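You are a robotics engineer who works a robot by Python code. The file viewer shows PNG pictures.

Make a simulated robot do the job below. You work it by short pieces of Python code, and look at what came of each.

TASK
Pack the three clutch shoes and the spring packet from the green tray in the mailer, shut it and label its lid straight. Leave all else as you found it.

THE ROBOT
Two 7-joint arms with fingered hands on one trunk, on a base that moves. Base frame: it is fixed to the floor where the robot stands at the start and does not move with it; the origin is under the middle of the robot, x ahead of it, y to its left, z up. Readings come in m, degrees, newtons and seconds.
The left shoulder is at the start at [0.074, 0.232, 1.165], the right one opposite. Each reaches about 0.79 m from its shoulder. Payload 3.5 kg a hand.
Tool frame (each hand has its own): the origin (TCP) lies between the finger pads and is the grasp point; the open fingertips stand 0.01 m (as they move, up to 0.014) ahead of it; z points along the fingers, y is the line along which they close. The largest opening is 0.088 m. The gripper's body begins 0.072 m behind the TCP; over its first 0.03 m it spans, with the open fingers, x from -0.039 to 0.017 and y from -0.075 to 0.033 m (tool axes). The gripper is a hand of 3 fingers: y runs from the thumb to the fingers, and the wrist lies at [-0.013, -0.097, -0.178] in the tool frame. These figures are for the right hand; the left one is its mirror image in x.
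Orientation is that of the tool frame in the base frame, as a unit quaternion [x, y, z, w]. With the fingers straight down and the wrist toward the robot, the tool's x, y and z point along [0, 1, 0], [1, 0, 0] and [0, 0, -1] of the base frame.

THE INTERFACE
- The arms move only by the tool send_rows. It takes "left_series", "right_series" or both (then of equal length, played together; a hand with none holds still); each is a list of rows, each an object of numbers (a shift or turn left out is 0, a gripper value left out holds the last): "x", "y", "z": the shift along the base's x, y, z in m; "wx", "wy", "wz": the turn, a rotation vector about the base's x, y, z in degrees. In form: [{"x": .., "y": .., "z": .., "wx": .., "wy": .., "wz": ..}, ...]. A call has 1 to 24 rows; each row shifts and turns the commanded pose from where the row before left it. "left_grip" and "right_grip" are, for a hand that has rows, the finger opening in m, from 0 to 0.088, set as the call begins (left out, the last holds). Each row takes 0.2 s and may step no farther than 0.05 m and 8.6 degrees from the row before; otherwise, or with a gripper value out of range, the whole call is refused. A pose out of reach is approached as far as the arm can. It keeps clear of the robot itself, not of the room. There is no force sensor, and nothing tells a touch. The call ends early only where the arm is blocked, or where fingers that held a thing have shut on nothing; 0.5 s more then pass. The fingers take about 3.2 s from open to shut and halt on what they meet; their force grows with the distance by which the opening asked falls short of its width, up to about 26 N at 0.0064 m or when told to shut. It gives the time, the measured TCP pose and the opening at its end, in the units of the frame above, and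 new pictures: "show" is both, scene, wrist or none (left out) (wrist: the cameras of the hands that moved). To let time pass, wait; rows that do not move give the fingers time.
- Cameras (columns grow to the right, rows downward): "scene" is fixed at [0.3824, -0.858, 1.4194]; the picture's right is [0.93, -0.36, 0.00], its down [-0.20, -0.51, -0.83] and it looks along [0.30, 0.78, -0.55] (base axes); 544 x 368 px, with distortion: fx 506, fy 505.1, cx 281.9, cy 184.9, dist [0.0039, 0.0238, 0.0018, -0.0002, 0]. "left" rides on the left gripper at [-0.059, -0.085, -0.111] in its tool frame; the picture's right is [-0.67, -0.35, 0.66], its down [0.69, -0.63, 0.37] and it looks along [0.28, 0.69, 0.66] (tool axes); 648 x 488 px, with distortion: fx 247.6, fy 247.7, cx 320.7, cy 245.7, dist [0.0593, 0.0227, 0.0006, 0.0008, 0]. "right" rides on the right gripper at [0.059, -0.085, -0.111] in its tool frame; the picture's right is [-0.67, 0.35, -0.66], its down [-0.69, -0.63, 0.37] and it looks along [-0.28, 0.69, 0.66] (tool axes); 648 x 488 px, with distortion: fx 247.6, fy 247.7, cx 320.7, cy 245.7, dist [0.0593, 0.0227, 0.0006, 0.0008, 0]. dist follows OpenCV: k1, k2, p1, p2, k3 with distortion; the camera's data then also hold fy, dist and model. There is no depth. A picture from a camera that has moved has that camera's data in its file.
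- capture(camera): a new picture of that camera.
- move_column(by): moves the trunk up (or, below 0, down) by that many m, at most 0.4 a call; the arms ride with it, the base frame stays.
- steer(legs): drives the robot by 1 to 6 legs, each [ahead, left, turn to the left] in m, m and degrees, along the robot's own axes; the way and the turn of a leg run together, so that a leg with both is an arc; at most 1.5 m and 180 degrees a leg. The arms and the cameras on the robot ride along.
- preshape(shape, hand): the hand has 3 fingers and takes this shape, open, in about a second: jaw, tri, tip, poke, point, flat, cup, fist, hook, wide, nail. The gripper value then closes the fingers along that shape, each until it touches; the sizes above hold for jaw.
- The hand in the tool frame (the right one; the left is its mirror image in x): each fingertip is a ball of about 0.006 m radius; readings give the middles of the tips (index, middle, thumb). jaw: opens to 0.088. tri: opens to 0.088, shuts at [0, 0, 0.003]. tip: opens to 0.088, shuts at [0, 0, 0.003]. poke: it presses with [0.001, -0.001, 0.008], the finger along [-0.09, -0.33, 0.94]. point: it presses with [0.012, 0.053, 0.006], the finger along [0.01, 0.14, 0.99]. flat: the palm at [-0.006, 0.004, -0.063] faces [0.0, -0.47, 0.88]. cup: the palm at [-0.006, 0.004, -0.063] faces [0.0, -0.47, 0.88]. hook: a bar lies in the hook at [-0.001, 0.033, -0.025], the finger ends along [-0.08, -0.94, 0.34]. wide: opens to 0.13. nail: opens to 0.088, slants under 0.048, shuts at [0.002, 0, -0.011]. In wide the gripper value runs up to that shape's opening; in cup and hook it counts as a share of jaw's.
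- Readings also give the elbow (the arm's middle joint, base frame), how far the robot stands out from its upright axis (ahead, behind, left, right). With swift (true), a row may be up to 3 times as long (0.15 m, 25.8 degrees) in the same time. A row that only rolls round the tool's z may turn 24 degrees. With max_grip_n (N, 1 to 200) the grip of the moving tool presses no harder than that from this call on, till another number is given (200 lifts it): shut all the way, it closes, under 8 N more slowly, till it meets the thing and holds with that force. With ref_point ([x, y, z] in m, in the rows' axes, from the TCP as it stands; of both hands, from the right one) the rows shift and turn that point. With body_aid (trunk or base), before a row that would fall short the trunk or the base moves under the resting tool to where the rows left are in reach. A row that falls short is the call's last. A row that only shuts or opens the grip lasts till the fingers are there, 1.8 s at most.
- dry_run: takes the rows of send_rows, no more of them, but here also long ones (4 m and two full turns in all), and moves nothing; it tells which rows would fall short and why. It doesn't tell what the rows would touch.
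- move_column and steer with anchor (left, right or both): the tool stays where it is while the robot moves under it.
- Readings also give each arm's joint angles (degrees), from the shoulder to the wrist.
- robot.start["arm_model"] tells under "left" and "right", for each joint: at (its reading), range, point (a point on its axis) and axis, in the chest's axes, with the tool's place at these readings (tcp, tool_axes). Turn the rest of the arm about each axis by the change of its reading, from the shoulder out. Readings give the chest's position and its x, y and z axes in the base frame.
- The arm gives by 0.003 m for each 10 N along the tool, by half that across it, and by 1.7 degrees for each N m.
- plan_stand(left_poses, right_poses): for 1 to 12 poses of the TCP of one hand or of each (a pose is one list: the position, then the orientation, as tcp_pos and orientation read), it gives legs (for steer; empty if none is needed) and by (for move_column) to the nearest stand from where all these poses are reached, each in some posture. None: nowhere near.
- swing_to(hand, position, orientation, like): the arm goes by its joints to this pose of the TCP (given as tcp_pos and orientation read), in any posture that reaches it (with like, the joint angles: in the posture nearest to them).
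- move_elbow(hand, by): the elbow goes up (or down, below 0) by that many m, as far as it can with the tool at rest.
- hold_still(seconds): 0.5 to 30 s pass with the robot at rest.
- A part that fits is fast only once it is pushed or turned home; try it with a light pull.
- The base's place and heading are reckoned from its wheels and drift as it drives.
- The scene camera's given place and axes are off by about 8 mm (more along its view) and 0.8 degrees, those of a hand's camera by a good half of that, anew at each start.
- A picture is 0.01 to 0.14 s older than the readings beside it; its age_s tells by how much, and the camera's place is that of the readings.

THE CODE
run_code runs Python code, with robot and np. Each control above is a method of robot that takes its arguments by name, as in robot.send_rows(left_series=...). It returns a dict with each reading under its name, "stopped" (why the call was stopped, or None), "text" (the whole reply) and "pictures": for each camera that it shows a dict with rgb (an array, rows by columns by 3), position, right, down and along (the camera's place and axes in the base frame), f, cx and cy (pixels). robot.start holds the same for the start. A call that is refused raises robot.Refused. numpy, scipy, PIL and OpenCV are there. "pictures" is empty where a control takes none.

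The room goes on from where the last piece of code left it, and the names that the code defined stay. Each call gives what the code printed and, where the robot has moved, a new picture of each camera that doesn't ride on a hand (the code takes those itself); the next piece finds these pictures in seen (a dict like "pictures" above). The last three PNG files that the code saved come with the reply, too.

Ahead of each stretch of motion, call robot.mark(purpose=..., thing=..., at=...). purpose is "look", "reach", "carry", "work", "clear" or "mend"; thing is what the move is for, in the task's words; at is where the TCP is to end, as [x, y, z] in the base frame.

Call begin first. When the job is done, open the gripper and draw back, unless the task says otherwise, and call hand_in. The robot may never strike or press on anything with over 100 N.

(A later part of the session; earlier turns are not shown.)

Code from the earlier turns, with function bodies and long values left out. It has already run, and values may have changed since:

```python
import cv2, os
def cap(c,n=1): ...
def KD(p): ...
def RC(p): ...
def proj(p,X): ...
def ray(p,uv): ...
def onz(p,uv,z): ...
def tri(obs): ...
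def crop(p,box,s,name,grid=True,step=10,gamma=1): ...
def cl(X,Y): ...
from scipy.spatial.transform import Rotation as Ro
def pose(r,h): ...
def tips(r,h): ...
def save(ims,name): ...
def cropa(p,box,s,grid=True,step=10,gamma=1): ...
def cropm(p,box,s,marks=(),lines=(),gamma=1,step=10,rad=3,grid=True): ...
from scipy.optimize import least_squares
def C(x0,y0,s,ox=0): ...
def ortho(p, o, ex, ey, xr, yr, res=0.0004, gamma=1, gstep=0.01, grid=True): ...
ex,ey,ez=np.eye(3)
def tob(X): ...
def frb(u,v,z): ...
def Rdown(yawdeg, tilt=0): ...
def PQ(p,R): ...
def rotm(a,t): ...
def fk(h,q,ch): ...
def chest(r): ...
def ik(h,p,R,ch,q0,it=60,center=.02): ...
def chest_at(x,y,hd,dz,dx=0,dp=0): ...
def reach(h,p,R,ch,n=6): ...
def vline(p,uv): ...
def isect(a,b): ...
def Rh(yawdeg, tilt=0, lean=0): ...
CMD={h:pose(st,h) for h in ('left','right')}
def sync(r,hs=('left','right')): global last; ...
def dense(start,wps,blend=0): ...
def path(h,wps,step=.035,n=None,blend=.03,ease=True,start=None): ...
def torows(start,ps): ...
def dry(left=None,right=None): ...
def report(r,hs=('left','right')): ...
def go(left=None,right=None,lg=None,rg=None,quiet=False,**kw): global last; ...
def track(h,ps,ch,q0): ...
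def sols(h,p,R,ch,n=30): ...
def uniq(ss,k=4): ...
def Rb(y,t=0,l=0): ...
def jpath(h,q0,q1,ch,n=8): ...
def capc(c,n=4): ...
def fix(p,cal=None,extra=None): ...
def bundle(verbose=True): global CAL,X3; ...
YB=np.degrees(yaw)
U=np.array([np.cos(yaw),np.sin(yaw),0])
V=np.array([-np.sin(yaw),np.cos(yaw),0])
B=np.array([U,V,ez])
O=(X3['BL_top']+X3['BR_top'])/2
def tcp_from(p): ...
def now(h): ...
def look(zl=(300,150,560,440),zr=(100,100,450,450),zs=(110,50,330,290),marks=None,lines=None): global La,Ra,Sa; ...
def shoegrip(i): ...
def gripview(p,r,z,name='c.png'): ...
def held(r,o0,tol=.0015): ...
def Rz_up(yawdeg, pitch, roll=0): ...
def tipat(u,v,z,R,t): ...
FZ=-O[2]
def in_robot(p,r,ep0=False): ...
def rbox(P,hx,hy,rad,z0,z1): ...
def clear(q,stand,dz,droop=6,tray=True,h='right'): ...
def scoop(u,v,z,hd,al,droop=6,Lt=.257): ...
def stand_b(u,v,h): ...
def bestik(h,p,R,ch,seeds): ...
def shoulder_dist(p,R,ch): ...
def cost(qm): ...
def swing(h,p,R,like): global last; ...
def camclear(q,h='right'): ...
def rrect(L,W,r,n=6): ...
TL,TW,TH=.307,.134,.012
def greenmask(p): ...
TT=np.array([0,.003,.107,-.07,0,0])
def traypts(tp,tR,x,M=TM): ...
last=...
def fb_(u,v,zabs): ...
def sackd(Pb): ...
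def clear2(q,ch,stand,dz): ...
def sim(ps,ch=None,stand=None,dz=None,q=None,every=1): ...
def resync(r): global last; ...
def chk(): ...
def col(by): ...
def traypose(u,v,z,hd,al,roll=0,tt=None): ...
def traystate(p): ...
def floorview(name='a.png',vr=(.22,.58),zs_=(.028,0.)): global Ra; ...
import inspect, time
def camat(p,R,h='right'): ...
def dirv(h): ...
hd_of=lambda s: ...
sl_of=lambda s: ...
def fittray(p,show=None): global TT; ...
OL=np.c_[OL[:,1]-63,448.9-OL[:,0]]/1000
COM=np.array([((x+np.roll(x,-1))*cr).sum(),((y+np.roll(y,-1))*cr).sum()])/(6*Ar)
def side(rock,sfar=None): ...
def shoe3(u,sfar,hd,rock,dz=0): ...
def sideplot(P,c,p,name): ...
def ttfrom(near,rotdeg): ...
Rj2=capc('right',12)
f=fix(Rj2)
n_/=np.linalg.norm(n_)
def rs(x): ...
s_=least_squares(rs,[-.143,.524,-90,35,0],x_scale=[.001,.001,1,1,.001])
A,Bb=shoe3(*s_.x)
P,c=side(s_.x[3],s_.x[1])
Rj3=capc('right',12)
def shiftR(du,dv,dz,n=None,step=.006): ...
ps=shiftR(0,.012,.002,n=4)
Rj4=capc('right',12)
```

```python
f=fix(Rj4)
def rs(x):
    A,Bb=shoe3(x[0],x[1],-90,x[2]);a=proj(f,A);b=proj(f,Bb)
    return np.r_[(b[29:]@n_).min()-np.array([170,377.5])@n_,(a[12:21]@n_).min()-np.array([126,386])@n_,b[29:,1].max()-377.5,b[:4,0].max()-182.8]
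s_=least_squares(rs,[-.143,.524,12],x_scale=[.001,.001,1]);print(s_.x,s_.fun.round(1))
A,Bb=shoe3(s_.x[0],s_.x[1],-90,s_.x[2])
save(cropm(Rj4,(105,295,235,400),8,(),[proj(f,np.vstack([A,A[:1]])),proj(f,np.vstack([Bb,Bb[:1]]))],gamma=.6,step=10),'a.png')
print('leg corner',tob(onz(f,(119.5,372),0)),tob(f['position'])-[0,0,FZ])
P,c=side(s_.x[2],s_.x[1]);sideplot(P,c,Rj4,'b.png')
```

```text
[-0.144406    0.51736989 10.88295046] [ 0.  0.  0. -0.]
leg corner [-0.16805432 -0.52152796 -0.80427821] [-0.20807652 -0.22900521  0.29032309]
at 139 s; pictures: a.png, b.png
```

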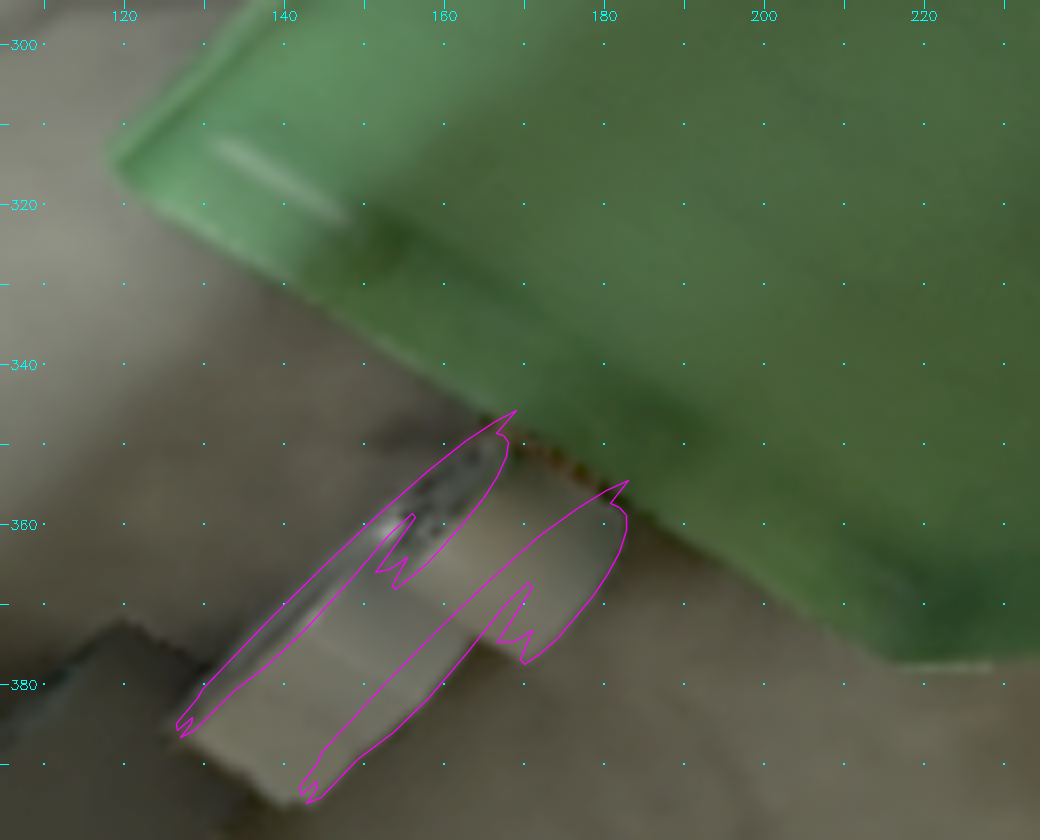

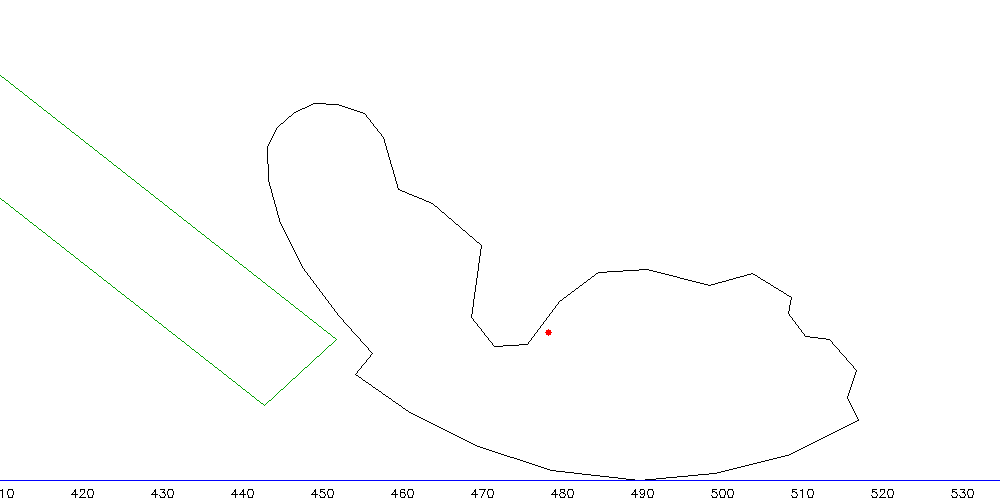

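```python
ps=shiftR(-.001,-.014,0,n=4)
robot.mark(purpose='mend',thing='fallen clutch shoe',at=[float(x) for x in ps[-1][0]])
r=go(None,ps)
Rj5=capc('right',12);fittray(Rj5);traystate(Rj5);print(last['right_fingertips'])
save(cropm(Rj5,(105,295,235,400),9,(),(),gamma=.6,step=10),'b.png')
```

```text
t 140.4 stopped None
right [ 0.4895 -0.3287  0.1542] box [-152.3 -273.8 -650.1] err mm [-2.8 -0.9  0.8] deg [-0.4  0.1 -0. ] open 0.0031 q [44.6, 25.6, -70.4, 51.4, 36.0, -57.0, -9.9] elbow [0.4082, -0.3915, 0.5855]
tray in tool: near end [ -3.5   1.4 -71.7] tip [  4.2  -5.2 235.1] rot deg [ 1.19  1.47 -2.25] rms 0.94
tip [-150.7 -456.4   10.1] corner z [ 8.7 11.5] heading -89.4 slant 38.2
[[0.0058, 0.0069, 0.003], [-0.0087, 0.0075, 0.0019], [0.0009, -0.0052, 0.0031]]
at 140 s; pictures: scene, b.png
```

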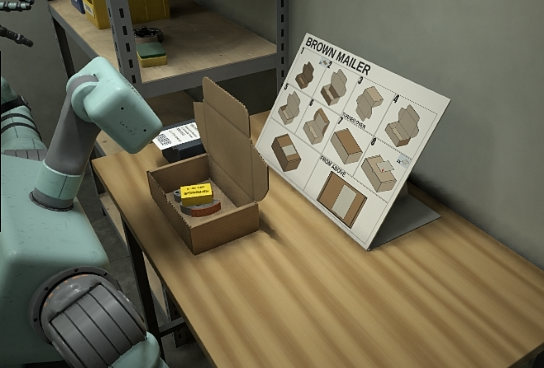

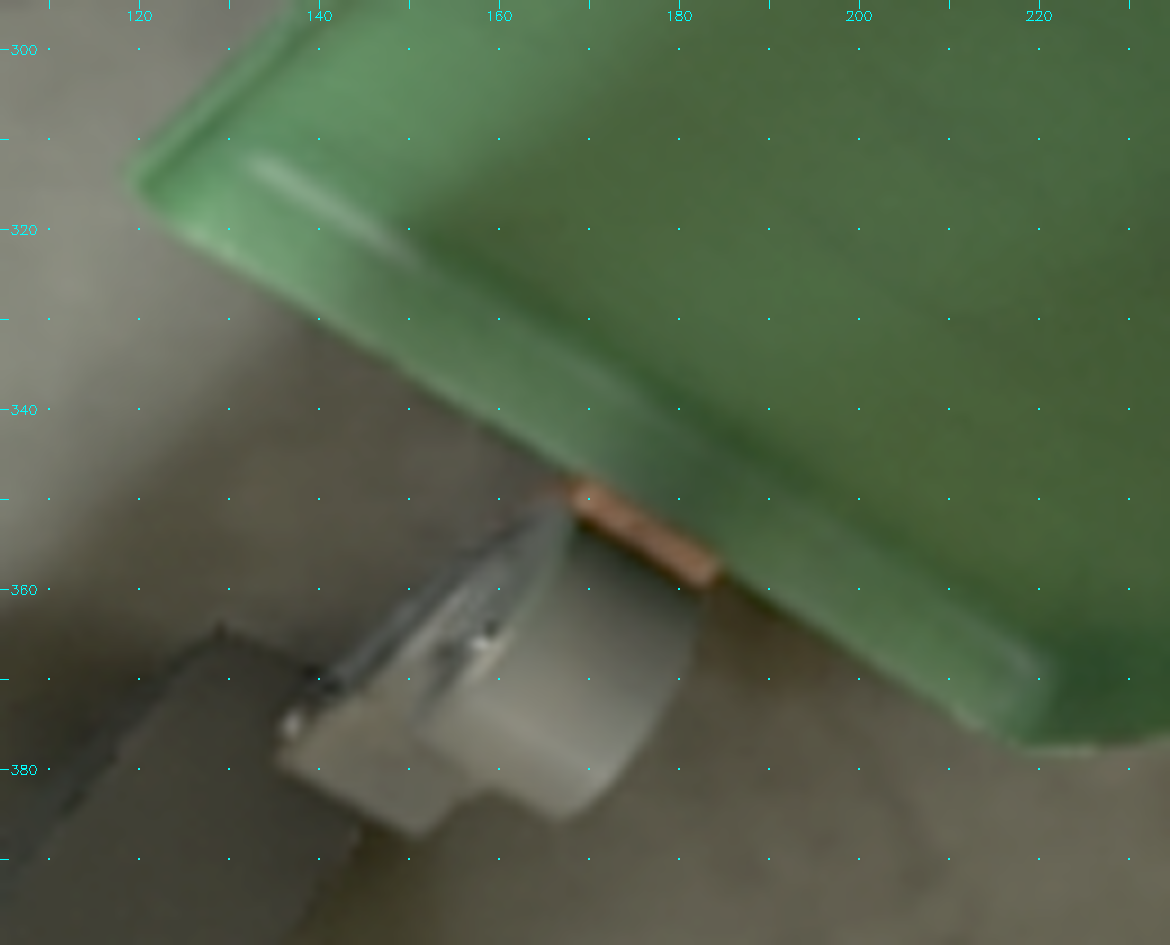

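```python
import itertools
ang=np.radians(np.linspace(-29,42,13));arc=np.c_[.0545*np.sin(ang),.0545*(1-np.cos(ang))]
PS=np.vstack([OL[[0,1,2,3]],arc,OL[[14,15,18,19,30,31,32,33,34,35,36]]])
def sim2(traj,par,rock0=26,gap0=.002,dt=2e-4,rec=.25):
    # traj(t)->(gap of rim, tip lift, slant); leg at x=0
    n=len(par);mr,ml,THs,cx=[par[:,i] for i in range(4)];m=.08;I=m*.023**2;k=4e4;c=25.
    com=np.c_[COM[0]+cx,np.full(n,COM[1])];L=PS[None]-com[:,None]
    th=np.full(n,-np.radians(rock0));rot=lambda th,L:np.stack([np.cos(th)[:,None]*L[...,0]-np.sin(th)[:,None]*L[...,1],np.sin(th)[:,None]*L[...,0]+np.cos(th)[:,None]*L[...,1]],-1)
    Q=rot(th,L);X=np.c_[-gap0-Q[...,0].max(1),-Q[...,1].min(1)];Vv=np.zeros((n,2));w=np.zeros(n)
    br=[np.zeros(L.shape[:2]) for _ in range(3)]+[np.zeros((n,1))];out=[];d=np.zeros(n);prev=None;ar=np.arange(n)
    def con(i,r,nr,pen,vo,mu):
        v=Vv[:,None]+w[:,None,None]*np.stack([-r[...,1],r[...,0]],-1)-vo;t=np.stack([-nr[...,1],nr[...,0]],-1)
        fn=np.where(pen>0,np.maximum(k*pen-c*(v*nr).sum(-1),0),0);vt=(v*t).sum(-1)
        br[i]=np.clip(br[i]-k*vt*dt,-mu*fn,mu*fn);ft=np.clip(br[i]-c*vt,-mu*fn,mu*fn)
        F=fn[...,None]*nr+ft[...,None]*t;return F.sum(1),(r[...,0]*F[...,1]-r[...,1]*F[...,0]).sum(1)
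    T=traj[-1][0];tt=[a[0] for a in traj];Fm=np.zeros(n)
    for s in range(int(T/dt)+1):
        g,z,al=[np.interp(s*dt,tt,[a[j] for a in traj]) for j in (1,2,3)];al=np.radians(al)
        ex=np.array([np.cos(al),-np.sin(al)]);ey=np.array([np.sin(al),np.cos(al)])
        off=-.0015*ex+(THs[:,None]-.0015)*ey;rim=np.c_[-g-.0015-d,z+off[:,1]];tip=rim-off
        vo=np.zeros((n,1,2)) if prev is None else ((rim-prev)/dt)[:,None];prev=rim
        r=rot(th,L);P=X[:,None]+r;F=np.tile([0,-m*9.81],(n,1));M=np.zeros(n)
        a,b=con(0,r,np.array([0,1.]),-P[...,1],0,1.);F+=a;M+=b
        a,b=con(1,r,np.array([-1.,0]),P[...,0],0,ml[:,None]);F+=a;M+=b
        Pt=P-tip[:,None];a,b=con(2,r,ey,np.where(Pt@ex<-.003,.0025-Pt@ey,-1),vo,mr[:,None]);F+=a;M+=b
        E=np.roll(P,-1,1)-P;tq=np.clip(((rim[:,None]-P)*E).sum(-1)/(E*E).sum(-1),0,1);Cq=P+tq[...,None]*E;D=Cq-rim[:,None];dd=np.linalg.norm(D,axis=-1);j=dd.argmin(1)
        a,b=con(3,(Cq[ar,j]-X)[:,None],(D[ar,j]/dd[ar,j,None])[:,None],(.0015-dd[ar,j])[:,None],vo,mr[:,None]);F+=a;M+=b
        d+=dt*(a[:,0]-1200*d)/120;Fm=np.maximum(Fm,1200*d)
        Vv+=dt*F/m;w+=dt*(M/I-3*w);X+=dt*Vv;th+=dt*w
        if any(abs(s*dt-a)<dt/2 for a in tt[1:]): out.append(np.c_[-np.degrees(th),(rim[:,0]-X[:,0])*1000,P[...,1].min(1)*1000])
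    return np.array(out),Fm
par=np.array(list(itertools.product([.35,.55,.8],[.5,1.],[.012,.016],[-.002,.003])))
t0=time.time()
tr=[(0,.052,0,38),(.8,.024,0,38),(1.,.019,0,38),(1.5,.019,.022,34),(2.1,.011,0,38),(2.4,.002,0,38),(2.9,.03,.02,30),(3.2,.03,.02,30)]
o,Fm=sim2(tr,par);print(time.time()-t0)
for i,p in enumerate(par): print(p,' | '.join('%3.0f %3.0f %2.0f'%tuple(a) for a in o[:,i]),' F%.1f'%Fm[i])
```

```text
8.466002464294434
[ 0.35   0.5    0.012 -0.002]  46   4  4 |  52   6  4 |  78  -7 20 |  21  26 19 |  29  33 21 |  14  18 31 |  14  18 31  F4.5
[0.35  0.5   0.012 0.003]  49  -1  2 |  56   1  3 |  78  -8 20 |  25  21 17 |  34  28 18 |  20  18 31 |  21  18 31  F4.4
[ 0.35   0.5    0.016 -0.002]  47   3  6 |  54   5  7 |  78  -7 23 |  19  27 19 |  27  34 21 |  14  25 34 |  14  25 34  F4.5
[0.35  0.5   0.016 0.003]  62  -6  1 |  70  -5  2 |  78  -9 22 |  22  21 17 |  31  28 18 |  20  24 34 |  20  24 34  F5.5
[ 0.35   1.     0.012 -0.002]  46   4  4 |  52   6  4 |  78  -7 20 |  29  24 15 |  37  30 16 |  14  18 31 |  14  18 31  F4.6
[0.35  1.    0.012 0.003]  49  -1  2 |  56   1  3 |  78  -8 20 |  29  20 14 |  38  26 16 |  20  18 31 |  21  18 31  F4.4
[ 0.35   1.     0.016 -0.002]  47   3  6 |  53   5  7 |  78  -7 23 |  23  26 16 |  31  33 18 |  14  25 34 |  14  25 34  F4.5
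[0.35  1.    0.016 0.003]  59  -5  2 |  69  -4  3 |  78  -8 23 |  22  21 17 |  31  28 19 |  20  24 34 |  20  24 34  F4.5
[ 0.55   0.5    0.012 -0.002]  46   3  3 |  53   5  4 |  78  -8 19 |  27  24 16 |  36  31 17 |  28  26 31 |  28  26 31  F5.9
[0.55  0.5   0.012 0.003]  49  -1  2 |  54   1  3 |  78 -10 18 |  31  19 13 |  40  25 14 |  33  25 31 |  33  25 31  F6.6
[ 0.55   0.5    0.016 -0.002]  46   3  6 |  53   5  7 |  78  -8 22 |  23  26 16 |  31  33 18 |  26  32 34 |  26  32 34  F5.8
[0.55  0.5   0.016 0.003]  57  -5  2 |  64  -4  3 |  78 -10 21 |  25  20 15 |  34  28 17 |  27  28 34 |  28  28 34  F6.6
[ 0.55   1.     0.012 -0.002]  46   3  3 |  53   5  4 |  78  -8 19 |  30  23 13 |  39  30 15 |  27  26 31 |  27  26 31  F5.9
[0.55  1.    0.012 0.003]  49  -1  2 |  54   1  3 |  78  -9 18 |  30  19 13 |  40  25 14 |  33  25 31 |  33  25 31  F6.6
[ 0.55   1.     0.016 -0.002]  47   3  6 |  53   4  7 |  78  -8 22 |  24  25 15 |  33  32 17 |  26  32 34 |  26  32 34  F6.2
[0.55  1.    0.016 0.003]  57  -5  2 |  64  -4  2 |  78 -10 21 |  25  20 14 |  34  27 16 |  27  28 34 |  27  28 34  F6.7
[ 0.8    0.5    0.012 -0.002]  46   3  3 |  52   5  4 |  78  -8 18 |  29  24 14 |  38  30 15 |  38  31 31 |  36  32 32  F6.6
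[0.8   0.5   0.012 0.003]  46  -0  3 |  52   2  4 |  78  -9 19 |  30  19 13 |  39  26 15 |  37  27 31 |  37  27 31  F6.4
[ 0.8    0.5    0.016 -0.002]  46   3  7 |  52   5  7 |  78  -8 22 |  23  25 15 |  32  32 18 |  31  34 34 |  31  34 34  F6.4
[0.8   0.5   0.016 0.003]  54  -5  2 |  55  -5  2 |  78 -13 16 |  42  12 12 |  36  27 15 |  29  29 34 |  29  29 34  F13.5
[ 0.8    1.     0.012 -0.002]  46   3  3 |  52   5  4 |  78  -8 18 |  30  23 13 |  40  29 15 |  38  31 31 |  36  32 32  F6.6
[0.8   1.    0.012 0.003]  46  -0  3 |  52   2  4 |  78  -9 19 |  30  19 13 |  39  26 15 |  37  27 31 |  37  27 31  F6.5
[ 0.8    1.     0.016 -0.002]  50   1  4 |  53   2  5 |  78 -10 19 |  31  21 14 |  36  31 15 |  30  34 34 |  30  34 34  F10.4
[0.8   1.    0.016 0.003]  54  -5  2 |  55  -5  2 |  79 -13 16 |  43  12 12 |  50  15 12 |  22  25 34 |  22  25 34  F13.6
at 140 s; pictures: none, as the robot has not moved
```

```python
def snap(z=(105,280,255,420)):
    p=capc('right',12);fittray(p);traystate(p);print(last['right_fingertips'])
    save(cropm(p,z,8,(),(),gamma=.6,step=10),'b.png');return p
ps=shiftR(0,-.028,0,n=6)
robot.mark(purpose='mend',thing='fallen clutch shoe',at=[float(x) for x in ps[-1][0]])
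r=go(None,ps)
Rj6=snap()
```

```text
t 142.0 stopped None
right [ 0.495  -0.354   0.1541] box [-151.9 -299.7 -650.2] err mm [-2.9  1.2  0.7] deg [-0.3  0.2 -0.1] open 0.003 q [43.9, 28.7, -70.2, 52.4, 36.6, -54.6, -12.0] elbow [0.4067, -0.4061, 0.5882]
tray in tool: near end [ -3.5   1.8 -72.1] tip [  4.2  -4.7 234.7] rot deg [ 1.19  1.45 -1.69] rms 0.97
tip [-150.2 -480.9    9.5] corner z [ 8.7 10.3] heading -89.8 slant 38.4
[[0.0058, 0.0069, 0.003], [-0.0087, 0.0075, 0.0019], [0.0005, -0.004, 0.0013]]
at 142 s; pictures: scene, b.png
```

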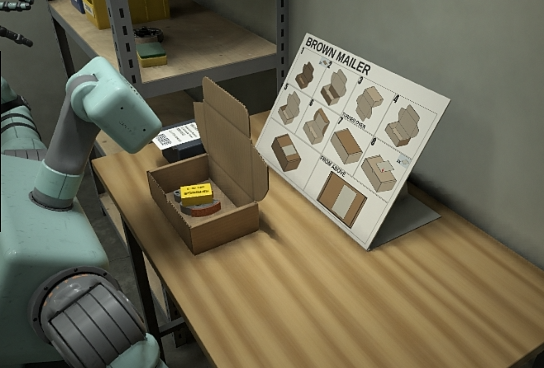

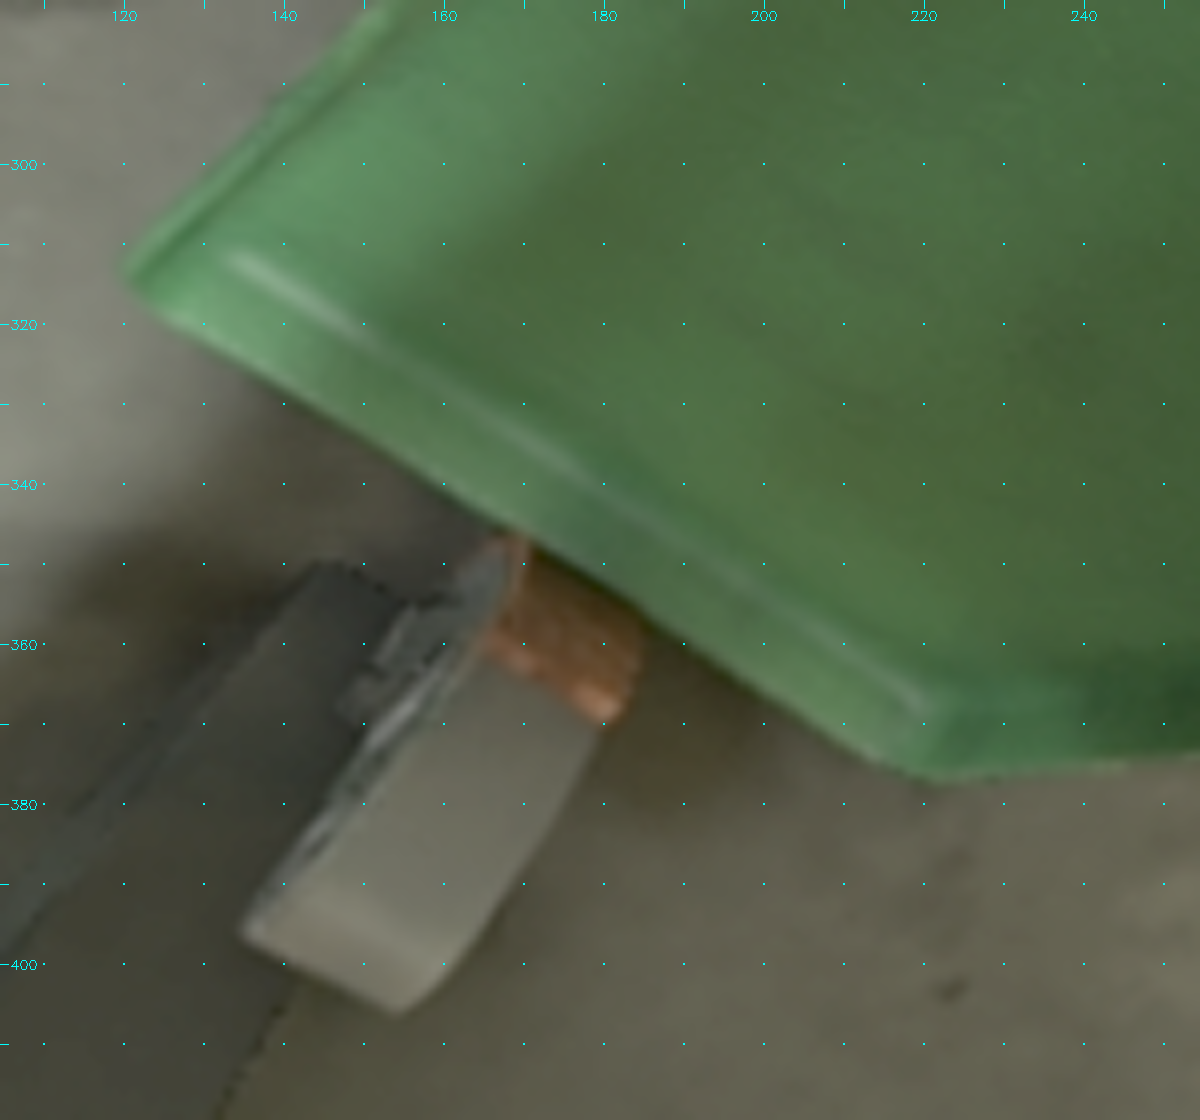

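```python
f=fix(Rj6);lg=tob(onz(f,(145,349.5),0));print('leg',lg)
def rs(x):
    A,Bb=shoe3(x[0],x[1],-90,x[2],x[3]);a=proj(f,A);b=proj(f,Bb)
    return np.r_[a[5]-[165.5,358.5],b[5]-[182,367.5],(b[29:]@n_).min()-np.array([154,406.3])@n_,(a[29:]@n_).min()-np.array([134.3,396.3])@n_,b[29:,1].max()-406.3,a[29:,0].min()-134.3,a[12:21,0].min()-146.5,b[5:12,0].max()-185]
s_=least_squares(rs,[-.143,.522,55,0],x_scale=[.001,.001,1,.001]);print(s_.x,s_.fun.round(1))
A,Bb=shoe3(s_.x[0],s_.x[1],-90,s_.x[2],s_.x[3])
save(cropm(Rj6,(105,300,235,420),8,(),[proj(f,np.vstack([A,A[:1]])),proj(f,np.vstack([Bb,Bb[:1]]))],gamma=.6,step=10),'a.png')
def sideplot(P,c,p,name):
    im=np.full((700,1000,3),255,np.uint8);T=lambda q:(int((q[0]-.41)*8000),int(680-q[1]*8000))
    cv2.polylines(im,[np.array([T(q) for q in P])],True,(0,0,0),1);cv2.circle(im,T(c),3,(255,0,0),-1)
    cv2.line(im,T((.41,0)),T((.55,0)),(0,0,255),1);cv2.line(im,T((.522,0)),T((.522,.1)),(0,0,255),1)
    tp,tR=tcp_from(p);Q=traypts(tp,tR,TT,np.array([[0,0,0],[TL/2-.002,0,0],[TL/2,0,TH],[0,0,TH]]));Qb=(Q-O)@B.T
    cv2.polylines(im,[np.array([T((-a[1],b[2])) for a,b in zip(Qb,Q)])],False,(0,160,0),1)
    for s in np.arange(.41,.54,.01): cv2.putText(im,str(int(round(s*1000))),(T((s,0))[0]-10,697),0,.4,(0,0,0))
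    save(im,name)
P,c=side(s_.x[2],s_.x[1]);sideplot(P+[0,s_.x[3]],c+[0,s_.x[3]],Rj6,'b.png')
```

```text
leg [-0.16798015 -0.52221701 -0.80427821]
[-1.44127451e-01  5.23619946e-01  5.56288885e+01 -1.56889052e-03] [ 0.5 -0.3 -0.2  0.3 -0.2  0.  -0.2 -0.1  0.  -0.2]
at 142 s; pictures: a.png, b.png
```

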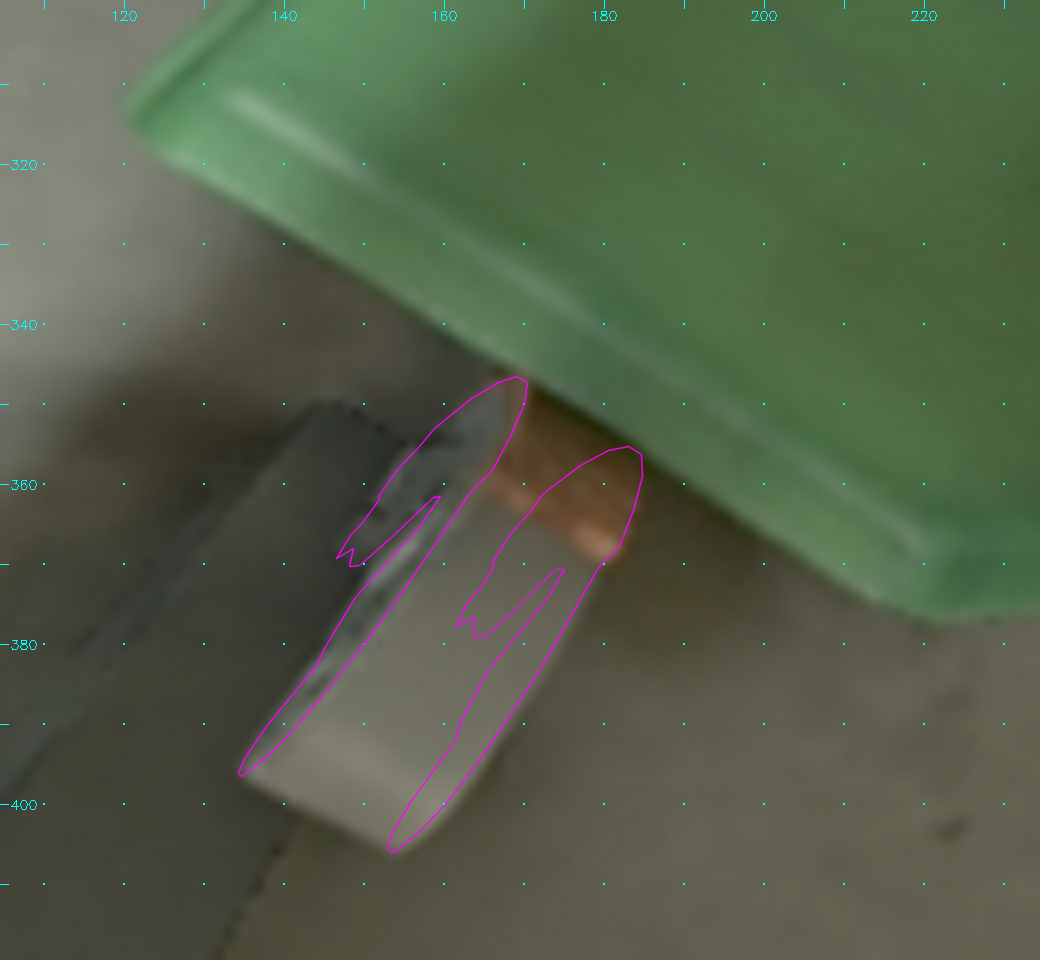

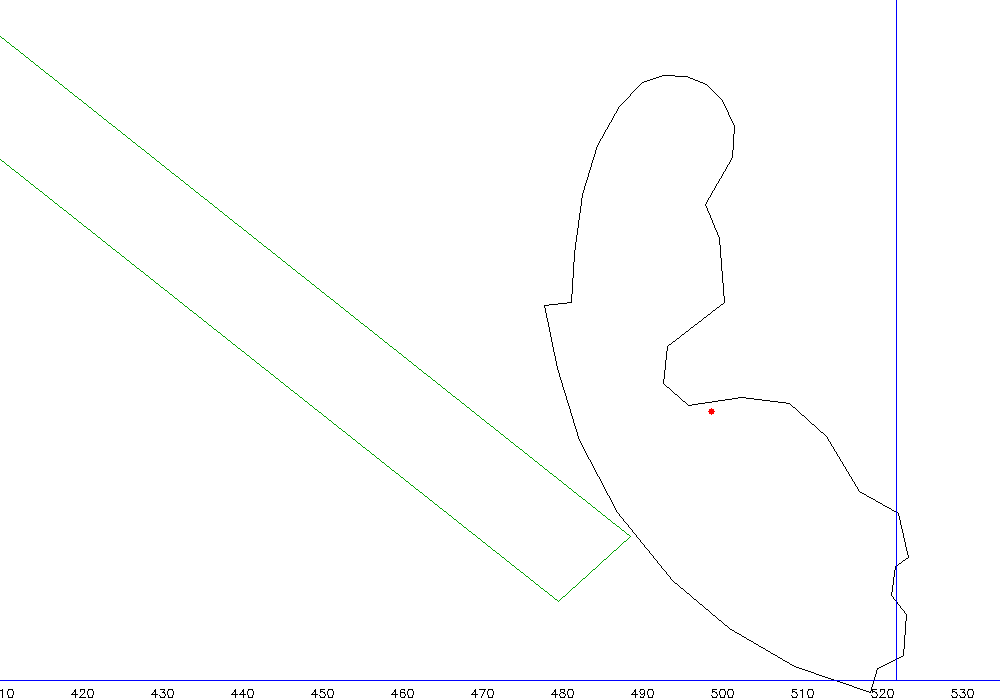

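```python
src=inspect.getsource(sim2)
src=src.replace("def sim2(traj,par,rock0=26,gap0=.002,","def sim3(traj,par,rock0=55.6,gap0=0.,")
src=src.replace("    def con(i,","""    P=X[:,None]+Q;al=np.radians(38);h0=.0015*np.sin(al)+(THs-.0015)*np.cos(al)
    cc=X+rot(th,(np.array([0,.0545])-com)[:,None])[:,0];g0=-(cc[:,0]-np.sqrt(.056**2-(cc[:,1]-h0)**2))-.0015
    d=np.zeros((n,2));kn=par[:,4]
    def con(i,""")
src=src.replace("rim=np.c_[-g-.0015-d,z+off[:,1]]","d[:,1]=np.maximum(d[:,1],-z);rim=np.c_[-g0+g-.0015,z+off[:,1]]+d")
src=src.replace("d+=dt*(a[:,0]-1200*d)/120;Fm=np.maximum(Fm,1200*d)","Fs=2000*(d@ex)[:,None]*ex+(kn*(d@ey))[:,None]*ey;d+=dt*(-a-Fs)/40;Fm=np.maximum(Fm,np.linalg.norm(Fs,axis=1))")
exec(src)
par=np.array(list(itertools.product([.35,.55,.8],[.5,1.],[.013,.0225],[.001],[200,500])))
for tr in ([(0,0,0,38),(.5,.010,0,38),(1.3,.016,.032,31),(2.2,.026,-.004,38),(2.5,.026,-.004,38),(3.0,.0,.02,30),(3.3,.0,.02,30)],
           [(0,0,0,38),(.5,.008,0,38),(1.3,.011,.032,31),(2.2,.020,-.004,38),(2.5,.020,-.004,38),(3.0,.0,.02,30),(3.3,.0,.02,30)]):
    o,Fm=sim3(tr,par)
    for i,p in enumerate(par): print(p.round(3).tolist(),' | '.join('%3.0f %3.0f %2.0f'%tuple(a) for a in o[:,i]),' F%.1f'%Fm[i])
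    print()
```

```text
[0.35, 0.5, 0.013, 0.001, 200.0]  70  -3  2 |  78  -7 15 |  33  34 22 |  34  34 22 |  19  20 31 |  19  21 31  F6.8
[0.35, 0.5, 0.013, 0.001, 500.0]  70  -3  2 |  78  -7 18 |  25  35 26 |  26  36 26 |  19  21 31 |  20  21 31  F10.6
[0.35, 0.5, 0.022, 0.001, 200.0]  71  -9  2 |  78 -12 19 |  21  29 19 |  21  30 19 |  13  30 37 |  13  30 36  F5.0
[0.35, 0.5, 0.022, 0.001, 500.0]  71  -9  2 |  78 -12 22 |  18  29 20 |  19  30 20 |  10  28 37 |  10  29 37  F9.3
[0.35, 1.0, 0.013, 0.001, 200.0]  70  -3  2 |  78  -7 13 |  47  28 12 |  48  29 12 |  39  30 31 |  16  18 31  F6.9
[0.35, 1.0, 0.013, 0.001, 500.0]  70  -3  2 |  78  -7 15 |  46  28 12 |  47  28 12 |  39  30 31 |  16  19 31  F11.1
[0.35, 1.0, 0.022, 0.001, 200.0]  71  -9  2 |  78 -16  3 |  78  -9  3 |  78  -9  3 |  74 -18 -0 |  76 -18 -0  F30.8
[0.35, 1.0, 0.022, 0.001, 500.0]  71  -9  2 |  79 -16  3 |  78  -9  3 |  78  -9  3 |  77 -18 -0 |  78 -18 -0  F30.8
[0.55, 0.5, 0.013, 0.001, 200.0]  65  -2  1 |  78  -8 11 |  47  28 12 |  48  28 12 |  40  30 31 |  39  30 31  F8.8
[0.55, 0.5, 0.013, 0.001, 500.0]  65  -2  1 |  78  -8 14 |  33  33 21 |  34  33 21 |  36  30 32 |  36  30 32  F12.4
[0.55, 0.5, 0.022, 0.001, 200.0]  70  -9  2 |  78 -12 17 |  24  29 18 |  24  29 18 |  15  32 36 |  15  32 36  F5.6
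[0.55, 0.5, 0.022, 0.001, 500.0]  70  -9  2 |  78 -12 20 |  22  29 18 |  22  29 18 |  14  31 37 |  14  31 37  F11.3
[0.55, 1.0, 0.013, 0.001, 200.0]  65  -2  1 |  78  -9  9 |  55   7  6 |  55   7  6 |  13  16 29 |  12  16 30  F28.8
[0.55, 1.0, 0.013, 0.001, 500.0]  65  -2  1 |  78  -8 11 |  54  11  8 |  54  11  8 |  20  21 31 |  20  21 31  F23.8
[0.55, 1.0, 0.022, 0.001, 200.0]  70  -9  2 |  78 -12 16 |  55   6 13 |  55   6 13 |  -6  18 35 |  -6  18 35  F19.3
[0.55, 1.0, 0.022, 0.001, 500.0]  70  -9  2 |  78 -12 17 |  54   8 14 |  54   8 14 |   1  22 36 |   1  22 36  F16.9
[0.8, 0.5, 0.013, 0.001, 200.0]  55  -3  0 |  78 -12  3 |  56  -2  0 |  56  -2  0 |  78 -15 -0 |  78 -15  0  F42.4
[0.8, 0.5, 0.013, 0.001, 500.0]  55  -3  0 |  78 -12  5 |  57   1  2 |  57   1  2 |  78 -13  9 |  78 -13  9  F38.3
[0.8, 0.5, 0.022, 0.001, 200.0]  56 -10 -0 |  78 -16  4 |  68  -8  2 |  68  -8  2 |  75 -18 -0 |  77 -18 -0  F34.4
[0.8, 0.5, 0.022, 0.001, 500.0]  56 -10 -0 |  78 -16  7 |  62  -5  5 |  63  -5  5 |  78 -18  0 |  79 -18 -0  F35.5
[0.8, 1.0, 0.013, 0.001, 200.0]  55  -3  0 |  78 -12  3 |  56  -2  0 |  56  -2  0 |  78 -15 -0 |  78 -15  0  F42.4
[0.8, 1.0, 0.013, 0.001, 500.0]  55  -3  0 |  78 -12  3 |  56  -2  0 |  56  -2  0 |  78 -13  6 |  78 -13  6  F42.5
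[0.8, 1.0, 0.022, 0.001, 200.0]  56 -10 -0 |  79 -16  3 |  69  -9  1 |  69  -9  1 |  75 -18 -0 |  77 -18 -0  F35.0
[0.8, 1.0, 0.022, 0.001, 500.0]  56 -10 -0 |  79 -16  4 |  68  -8  2 |  68  -8  2 |  78 -18 -0 |  78 -18 -0  F34.7

[0.35, 0.5, 0.013, 0.001, 200.0]  69  -3  2 |  78  -7 22 |  27  29 21 |  28  30 21 |  19  21 31 |  20  21 31  F4.3
[0.35, 0.5, 0.013, 0.001, 500.0]  70  -3  2 |  70  -3 27 |  18  31 26 |  19  31 26 |  19  20 31 |  19  21 31  F4.9
[0.35, 0.5, 0.022, 0.001, 200.0]  70  -9  2 |  78 -15 14 |  37  18 18 |  17  25 18 |   8  27 36 |   8  27 36  F4.9
[0.35, 0.5, 0.022, 0.001, 500.0]  70  -9  2 |  78 -12 26 |  13  24 19 |  14  25 19 |   6  26 37 |   6  26 37  F4.8
[0.35, 1.0, 0.013, 0.001, 200.0]  69  -3  2 |  78  -7 20 |  34  27 16 |  34  28 16 |  19  21 31 |  20  21 31  F4.3
[0.35, 1.0, 0.013, 0.001, 500.0]  70  -3  2 |  78  -7 22 |  30  28 19 |  30  28 19 |  20  21 31 |  20  21 31  F6.4
[0.35, 1.0, 0.022, 0.001, 200.0]  70  -9  2 |  78 -17  3 |  78  -9  3 |  78  -9  3 |  76 -18 -0 |  77 -18 -0  F21.9
[0.35, 1.0, 0.022, 0.001, 500.0]  70  -9  2 |  79 -18  3 |  78  -9  3 |  78  -9  3 |  77 -18 -0 |  78 -18 -0  F21.9
[0.55, 0.5, 0.013, 0.001, 200.0]  64  -2  1 |  78  -9 17 |  35  27 15 |  36  27 15 |  31  27 32 |  31  27 32  F8.5
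[0.55, 0.5, 0.013, 0.001, 500.0]  65  -2  1 |  78  -9 20 |  30  28 18 |  31  28 18 |  30  27 32 |  30  27 32  F7.9
[0.55, 0.5, 0.022, 0.001, 200.0]  68  -9  1 |  78 -13 24 |  12  25 20 |  13  25 20 |   7  27 36 |   7  27 36  F4.2
[0.55, 0.5, 0.022, 0.001, 500.0]  69  -9  1 |  78 -12 25 |  13  24 19 |  13  25 19 |   6  26 36 |   6  26 37  F6.0
[0.55, 1.0, 0.013, 0.001, 200.0]  64  -2  1 |  78  -9 16 |  38  26 14 |  39  26 14 |  32  28 32 |  32  28 31  F8.5
[0.55, 1.0, 0.013, 0.001, 500.0]  65  -2  1 |  78  -9 18 |  37  26 14 |  38  26 14 |  31  27 32 |  31  27 32  F8.2
[0.55, 1.0, 0.022, 0.001, 200.0]  68  -9  1 |  79 -17  3 |  71  -9  2 |  71  -9  2 |  76 -18 -0 |  77 -18 -0  F24.8
[0.55, 1.0, 0.022, 0.001, 500.0]  69  -9  1 |  78 -13 24 |  13  24 19 |  14  25 19 |   6  26 36 |   6  26 37  F6.4
[0.8, 0.5, 0.013, 0.001, 200.0]  55  -3  0 |  78 -12  7 |  53   4  4 |  53   4  4 |  15  17 29 |  14  17 30  F26.2
[0.8, 0.5, 0.013, 0.001, 500.0]  55  -3  0 |  78 -12 11 |  52   9  7 |  52   9  7 |  21  22 31 |  21  22 31  F17.8
[0.8, 0.5, 0.022, 0.001, 200.0]  56 -10 -0 |  78 -16 11 |  55  -2  8 |  55  -2  8 |  76 -18 -0 |  77 -18 -0  F23.2
[0.8, 0.5, 0.022, 0.001, 500.0]  56 -10 -0 |  78 -16 13 |  56   0 10 |  55   1 10 |  78 -18 -0 |  78 -18 -0  F18.8
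[0.8, 1.0, 0.013, 0.001, 200.0]  55  -3  0 |  78 -12  6 |  55   1  3 |  55   1  3 |  78 -14  5 |  78 -14  5  F28.8
[0.8, 1.0, 0.013, 0.001, 500.0]  55  -3  0 |  78 -12  7 |  53   4  4 |  53   4  4 |  78 -12 10 |  78 -12 10  F26.4
[0.8, 1.0, 0.022, 0.001, 200.0]  56 -10 -0 |  79 -16  7 |  56  -6  4 |  56  -6  4 |  77 -18 -0 |  79 -18 -0  F28.1
[0.8, 1.0, 0.022, 0.001, 500.0]  56 -10 -0 |  79 -16 11 |  55  -2  8 |  55  -2  8 |  78 -18 -0 |  78 -18 -0  F23.1
at 142 s; pictures: none, as the robot has not moved
```

```python
def freetip(pR,tt):
    P=traypts(pR[0],pR[1],tt,np.array([[TL/2-.002,TW/2,0],[TL/2-.002,-TW/2,0],[-TL/2,0,0]]));Pb=(P-O)@B.T;Pb[:,2]=P[:,2]
    c=(Pb[0]+Pb[1])/2;e=Pb[0]-Pb[1];d=c-Pb[2];return (c*1000).round(1),round(np.degrees(np.arctan2(e[1],e[0]))-90,1),round(np.degrees(np.arcsin(-d[2]/np.linalg.norm(d))),1),round(e[2]*1000,1)
TTf=ttfrom([-.0035,.0005,-.072],[-.2,1.45,-1.5])
print(freetip(CMD['right'],TTf),freetip(CMD['right'],TT))
u0,hd0=freetip(CMD['right'],TTf)[0][0]/1000,freetip(CMD['right'],TTf)[1]
ps=path('right',[traypose(u0,-.4875,.006,hd0,38,tt=TTf),traypose(u0,-.491,.043,hd0,31,tt=TTf)],n=9,blend=.002)
print([freetip(a,TTf)[0].tolist() for a in ps])
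```

```text
(array([-148. , -479.5,    3.2]), np.float64(-89.8), np.float64(40.0), np.float64(-0.8)) (array([-148. , -483.3,    8. ]), np.float64(-89.7), np.float64(38.6), np.float64(-1.1))
[[-148.0, -482.2, 4.1], [-148.0, -486.5, 5.7], [-148.0, -488.1, 10.7], [-148.0, -488.8, 16.4], [-148.0, -489.4, 22.3], [-148.0, -490.0, 28.3], [-148.0, -490.4, 34.2], [-148.0, -490.8, 40.3], [-148.0, -491.0, 43.0]]
at 142 s; pictures: none, as the robot has not moved
```

```python
robot.mark(purpose='mend',thing='fallen clutch shoe',at=[float(x) for x in ps[-1][0]])
r=go(None,ps)
Rj7=snap()
```

```text
t 144.4 stopped None
right [ 0.492  -0.3468  0.1632] box [-153.4 -292.  -641.1] err mm [-2.9 -0.9 -0.4] deg [ 0.3  0.2 -0.1] open 0.0035 q [45.5, 24.6, -72.5, 50.7, 34.7, -66.2, -2.5] elbow [0.4083, -0.389, 0.582]
tray in tool: near end [ -7.3  -3.2 -70.1] tip [ 22.1  18.7 234.7] rot deg [-3.45  5.95 13.28] rms 0.77
tip [-167.1 -481.9   27. ] corner z [38.4 15.7] heading -101.7 slant 35.1
[[0.0056, 0.0112, 0.0042], [-0.0087, 0.0075, 0.0019], [0.0018, -0.0034, 0.001]]
at 144 s; pictures: scene, b.png
```

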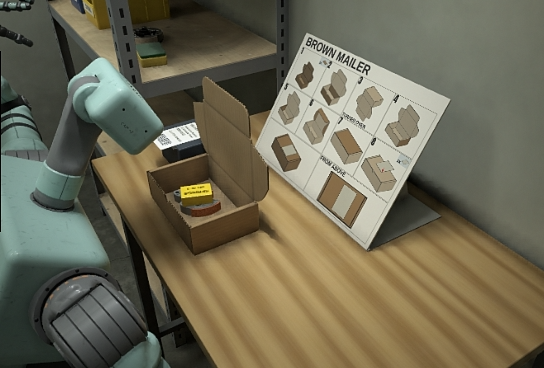

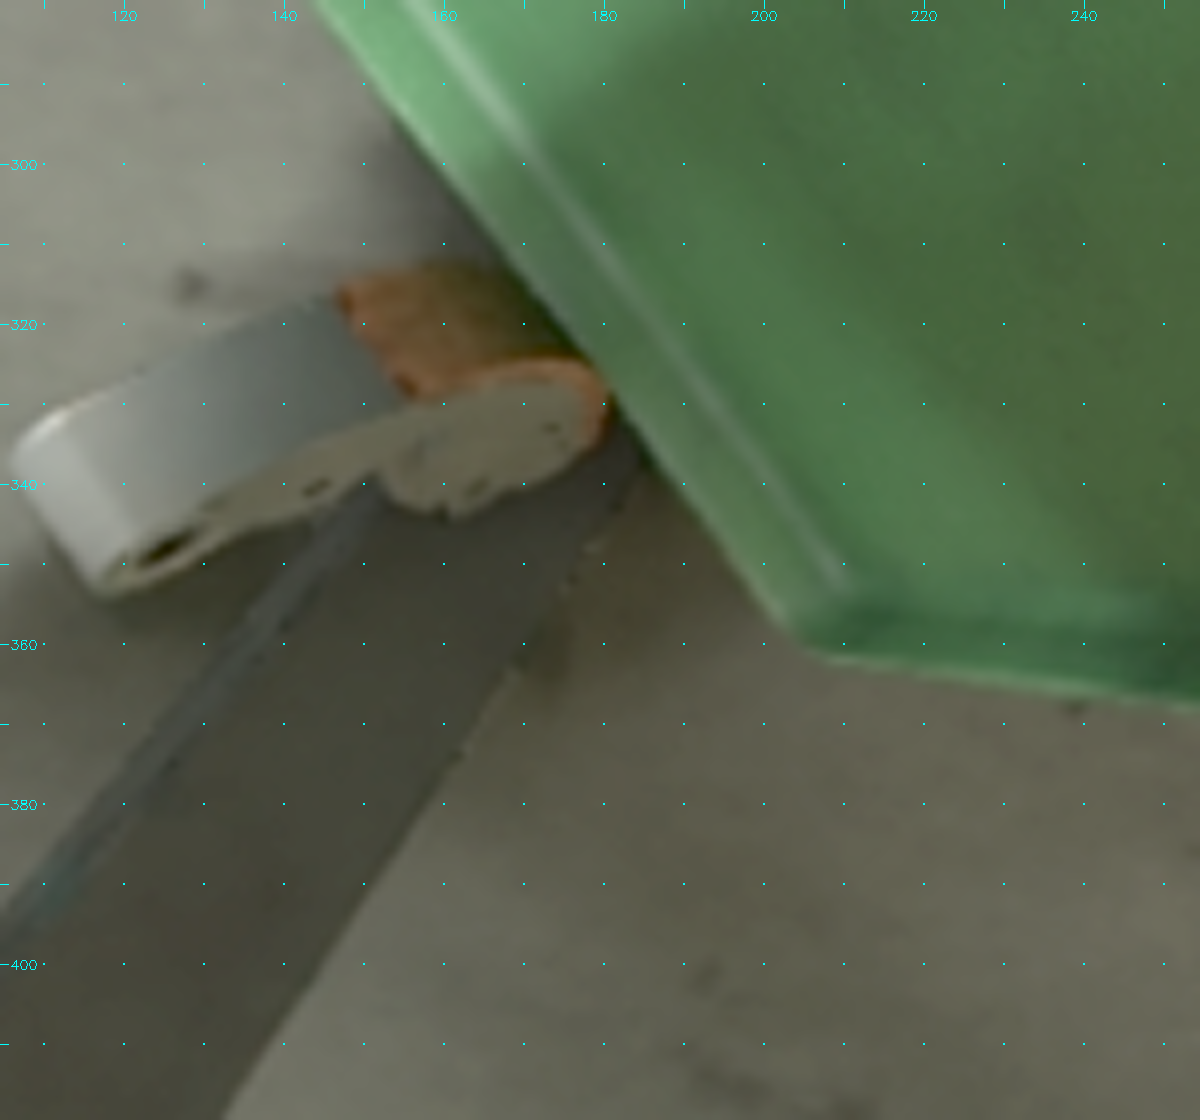

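```python
def sp(x,y,w): return np.array([(y-63)/1000,w,(448.9-x)/1000])   # forward, left(+u when heading -90), up
def shoeR(hd,rock,lean): return Ro.from_euler('z',hd+YB,degrees=True).as_matrix()@Ro.from_euler('x',lean,degrees=True).as_matrix()@Ro.from_euler('y',rock,degrees=True).as_matrix()
def shoeW(x,M): return fb_(*x[:3])+M@shoeR(*x[3:]).T
OL3=[np.c_[OL[:,0],np.full(len(OL),w),OL[:,1]] for w in (-.009,.009)]
def fitshoe(p,M,px,x0,z=(95,280,245,420)):
    f=fix(p);s_=least_squares(lambda x:(proj(f,shoeW(x,M))-px).ravel(),x0,x_scale=[.001]*3+[1]*3);print(s_.x.round(4),s_.fun.round(1))
    Ls=[shoeW(s_.x,m) for m in OL3]
    save(cropm(p,z,7,(),[proj(f,np.vstack([A,A[:1]])) for A in Ls],gamma=.6,step=10),'a.png')
    for A in Ls:
        Q=(np.array([tob(a) for a in A])-[0,0,FZ])*1000;print('low',Q[Q[:,2].argmin()].round(),'far',Q[Q[:,1].argmin()].round(),'bump',Q[19].round(),'boss',Q[32].round())
    print('COM',((tob(shoeW(s_.x,np.array([[COM[0],0,COM[1]]]))[0])-[0,0,FZ])*1000).round())
    return s_.x
M=np.array([sp(441.8,36.6,-.009),sp(441.8,36.6,.009),sp(416.6,28.3,.0095),sp(425.4,42.3,.009),sp(426,81.3,.009),sp(437,81.2,.009)])
xs=fitshoe(Rj7,M,np.array([(147.5,315.2),(156,327),(125.5,348),(144,340.3),(164,340.6),(173.3,333)]),[-.16,-.49,.04,-100,70,20])
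tp,tR=tcp_from(Rj7);Q=traypts(tp,tR,TT,np.array([[TL/2,y,TH] for y in (-.067,-.02,0,.02,.067)]));print(((np.array([tob(a) for a in Q])-[0,0,FZ])*1000).round())
fittray(Rj7,'b.png')
```

```text
[-1.73800e-01 -4.85100e-01  4.18000e-02 -8.07813e+01  5.64841e+01
  3.06554e+01] [-0.6 -0.3  0.5  0.6  0.2 -0.3 -0.3 -0.1  0.3 -0.1 -0.1  0.2]
low [-165. -515.   17.] far [-172. -522.   32.] bump [-175. -521.   37.] boss [-205. -504.   81.]
low [-150. -513.   27.] far [-157. -519.   41.] bump [-160. -518.   46.] boss [-190. -502.   90.]
COM [-178. -498.   52.]
[[-233. -476.   24.]
 [-188. -486.   32.]
 [-169. -490.   36.]
 [-149. -494.   39.]
 [-104. -503.   47.]]
tray in tool: near end [ -7.3  -3.2 -70.1] tip [ 22.1  18.7 234.7] rot deg [-3.45  5.95 13.28] rms 0.77
at 144 s; pictures: a.png, b.png
```

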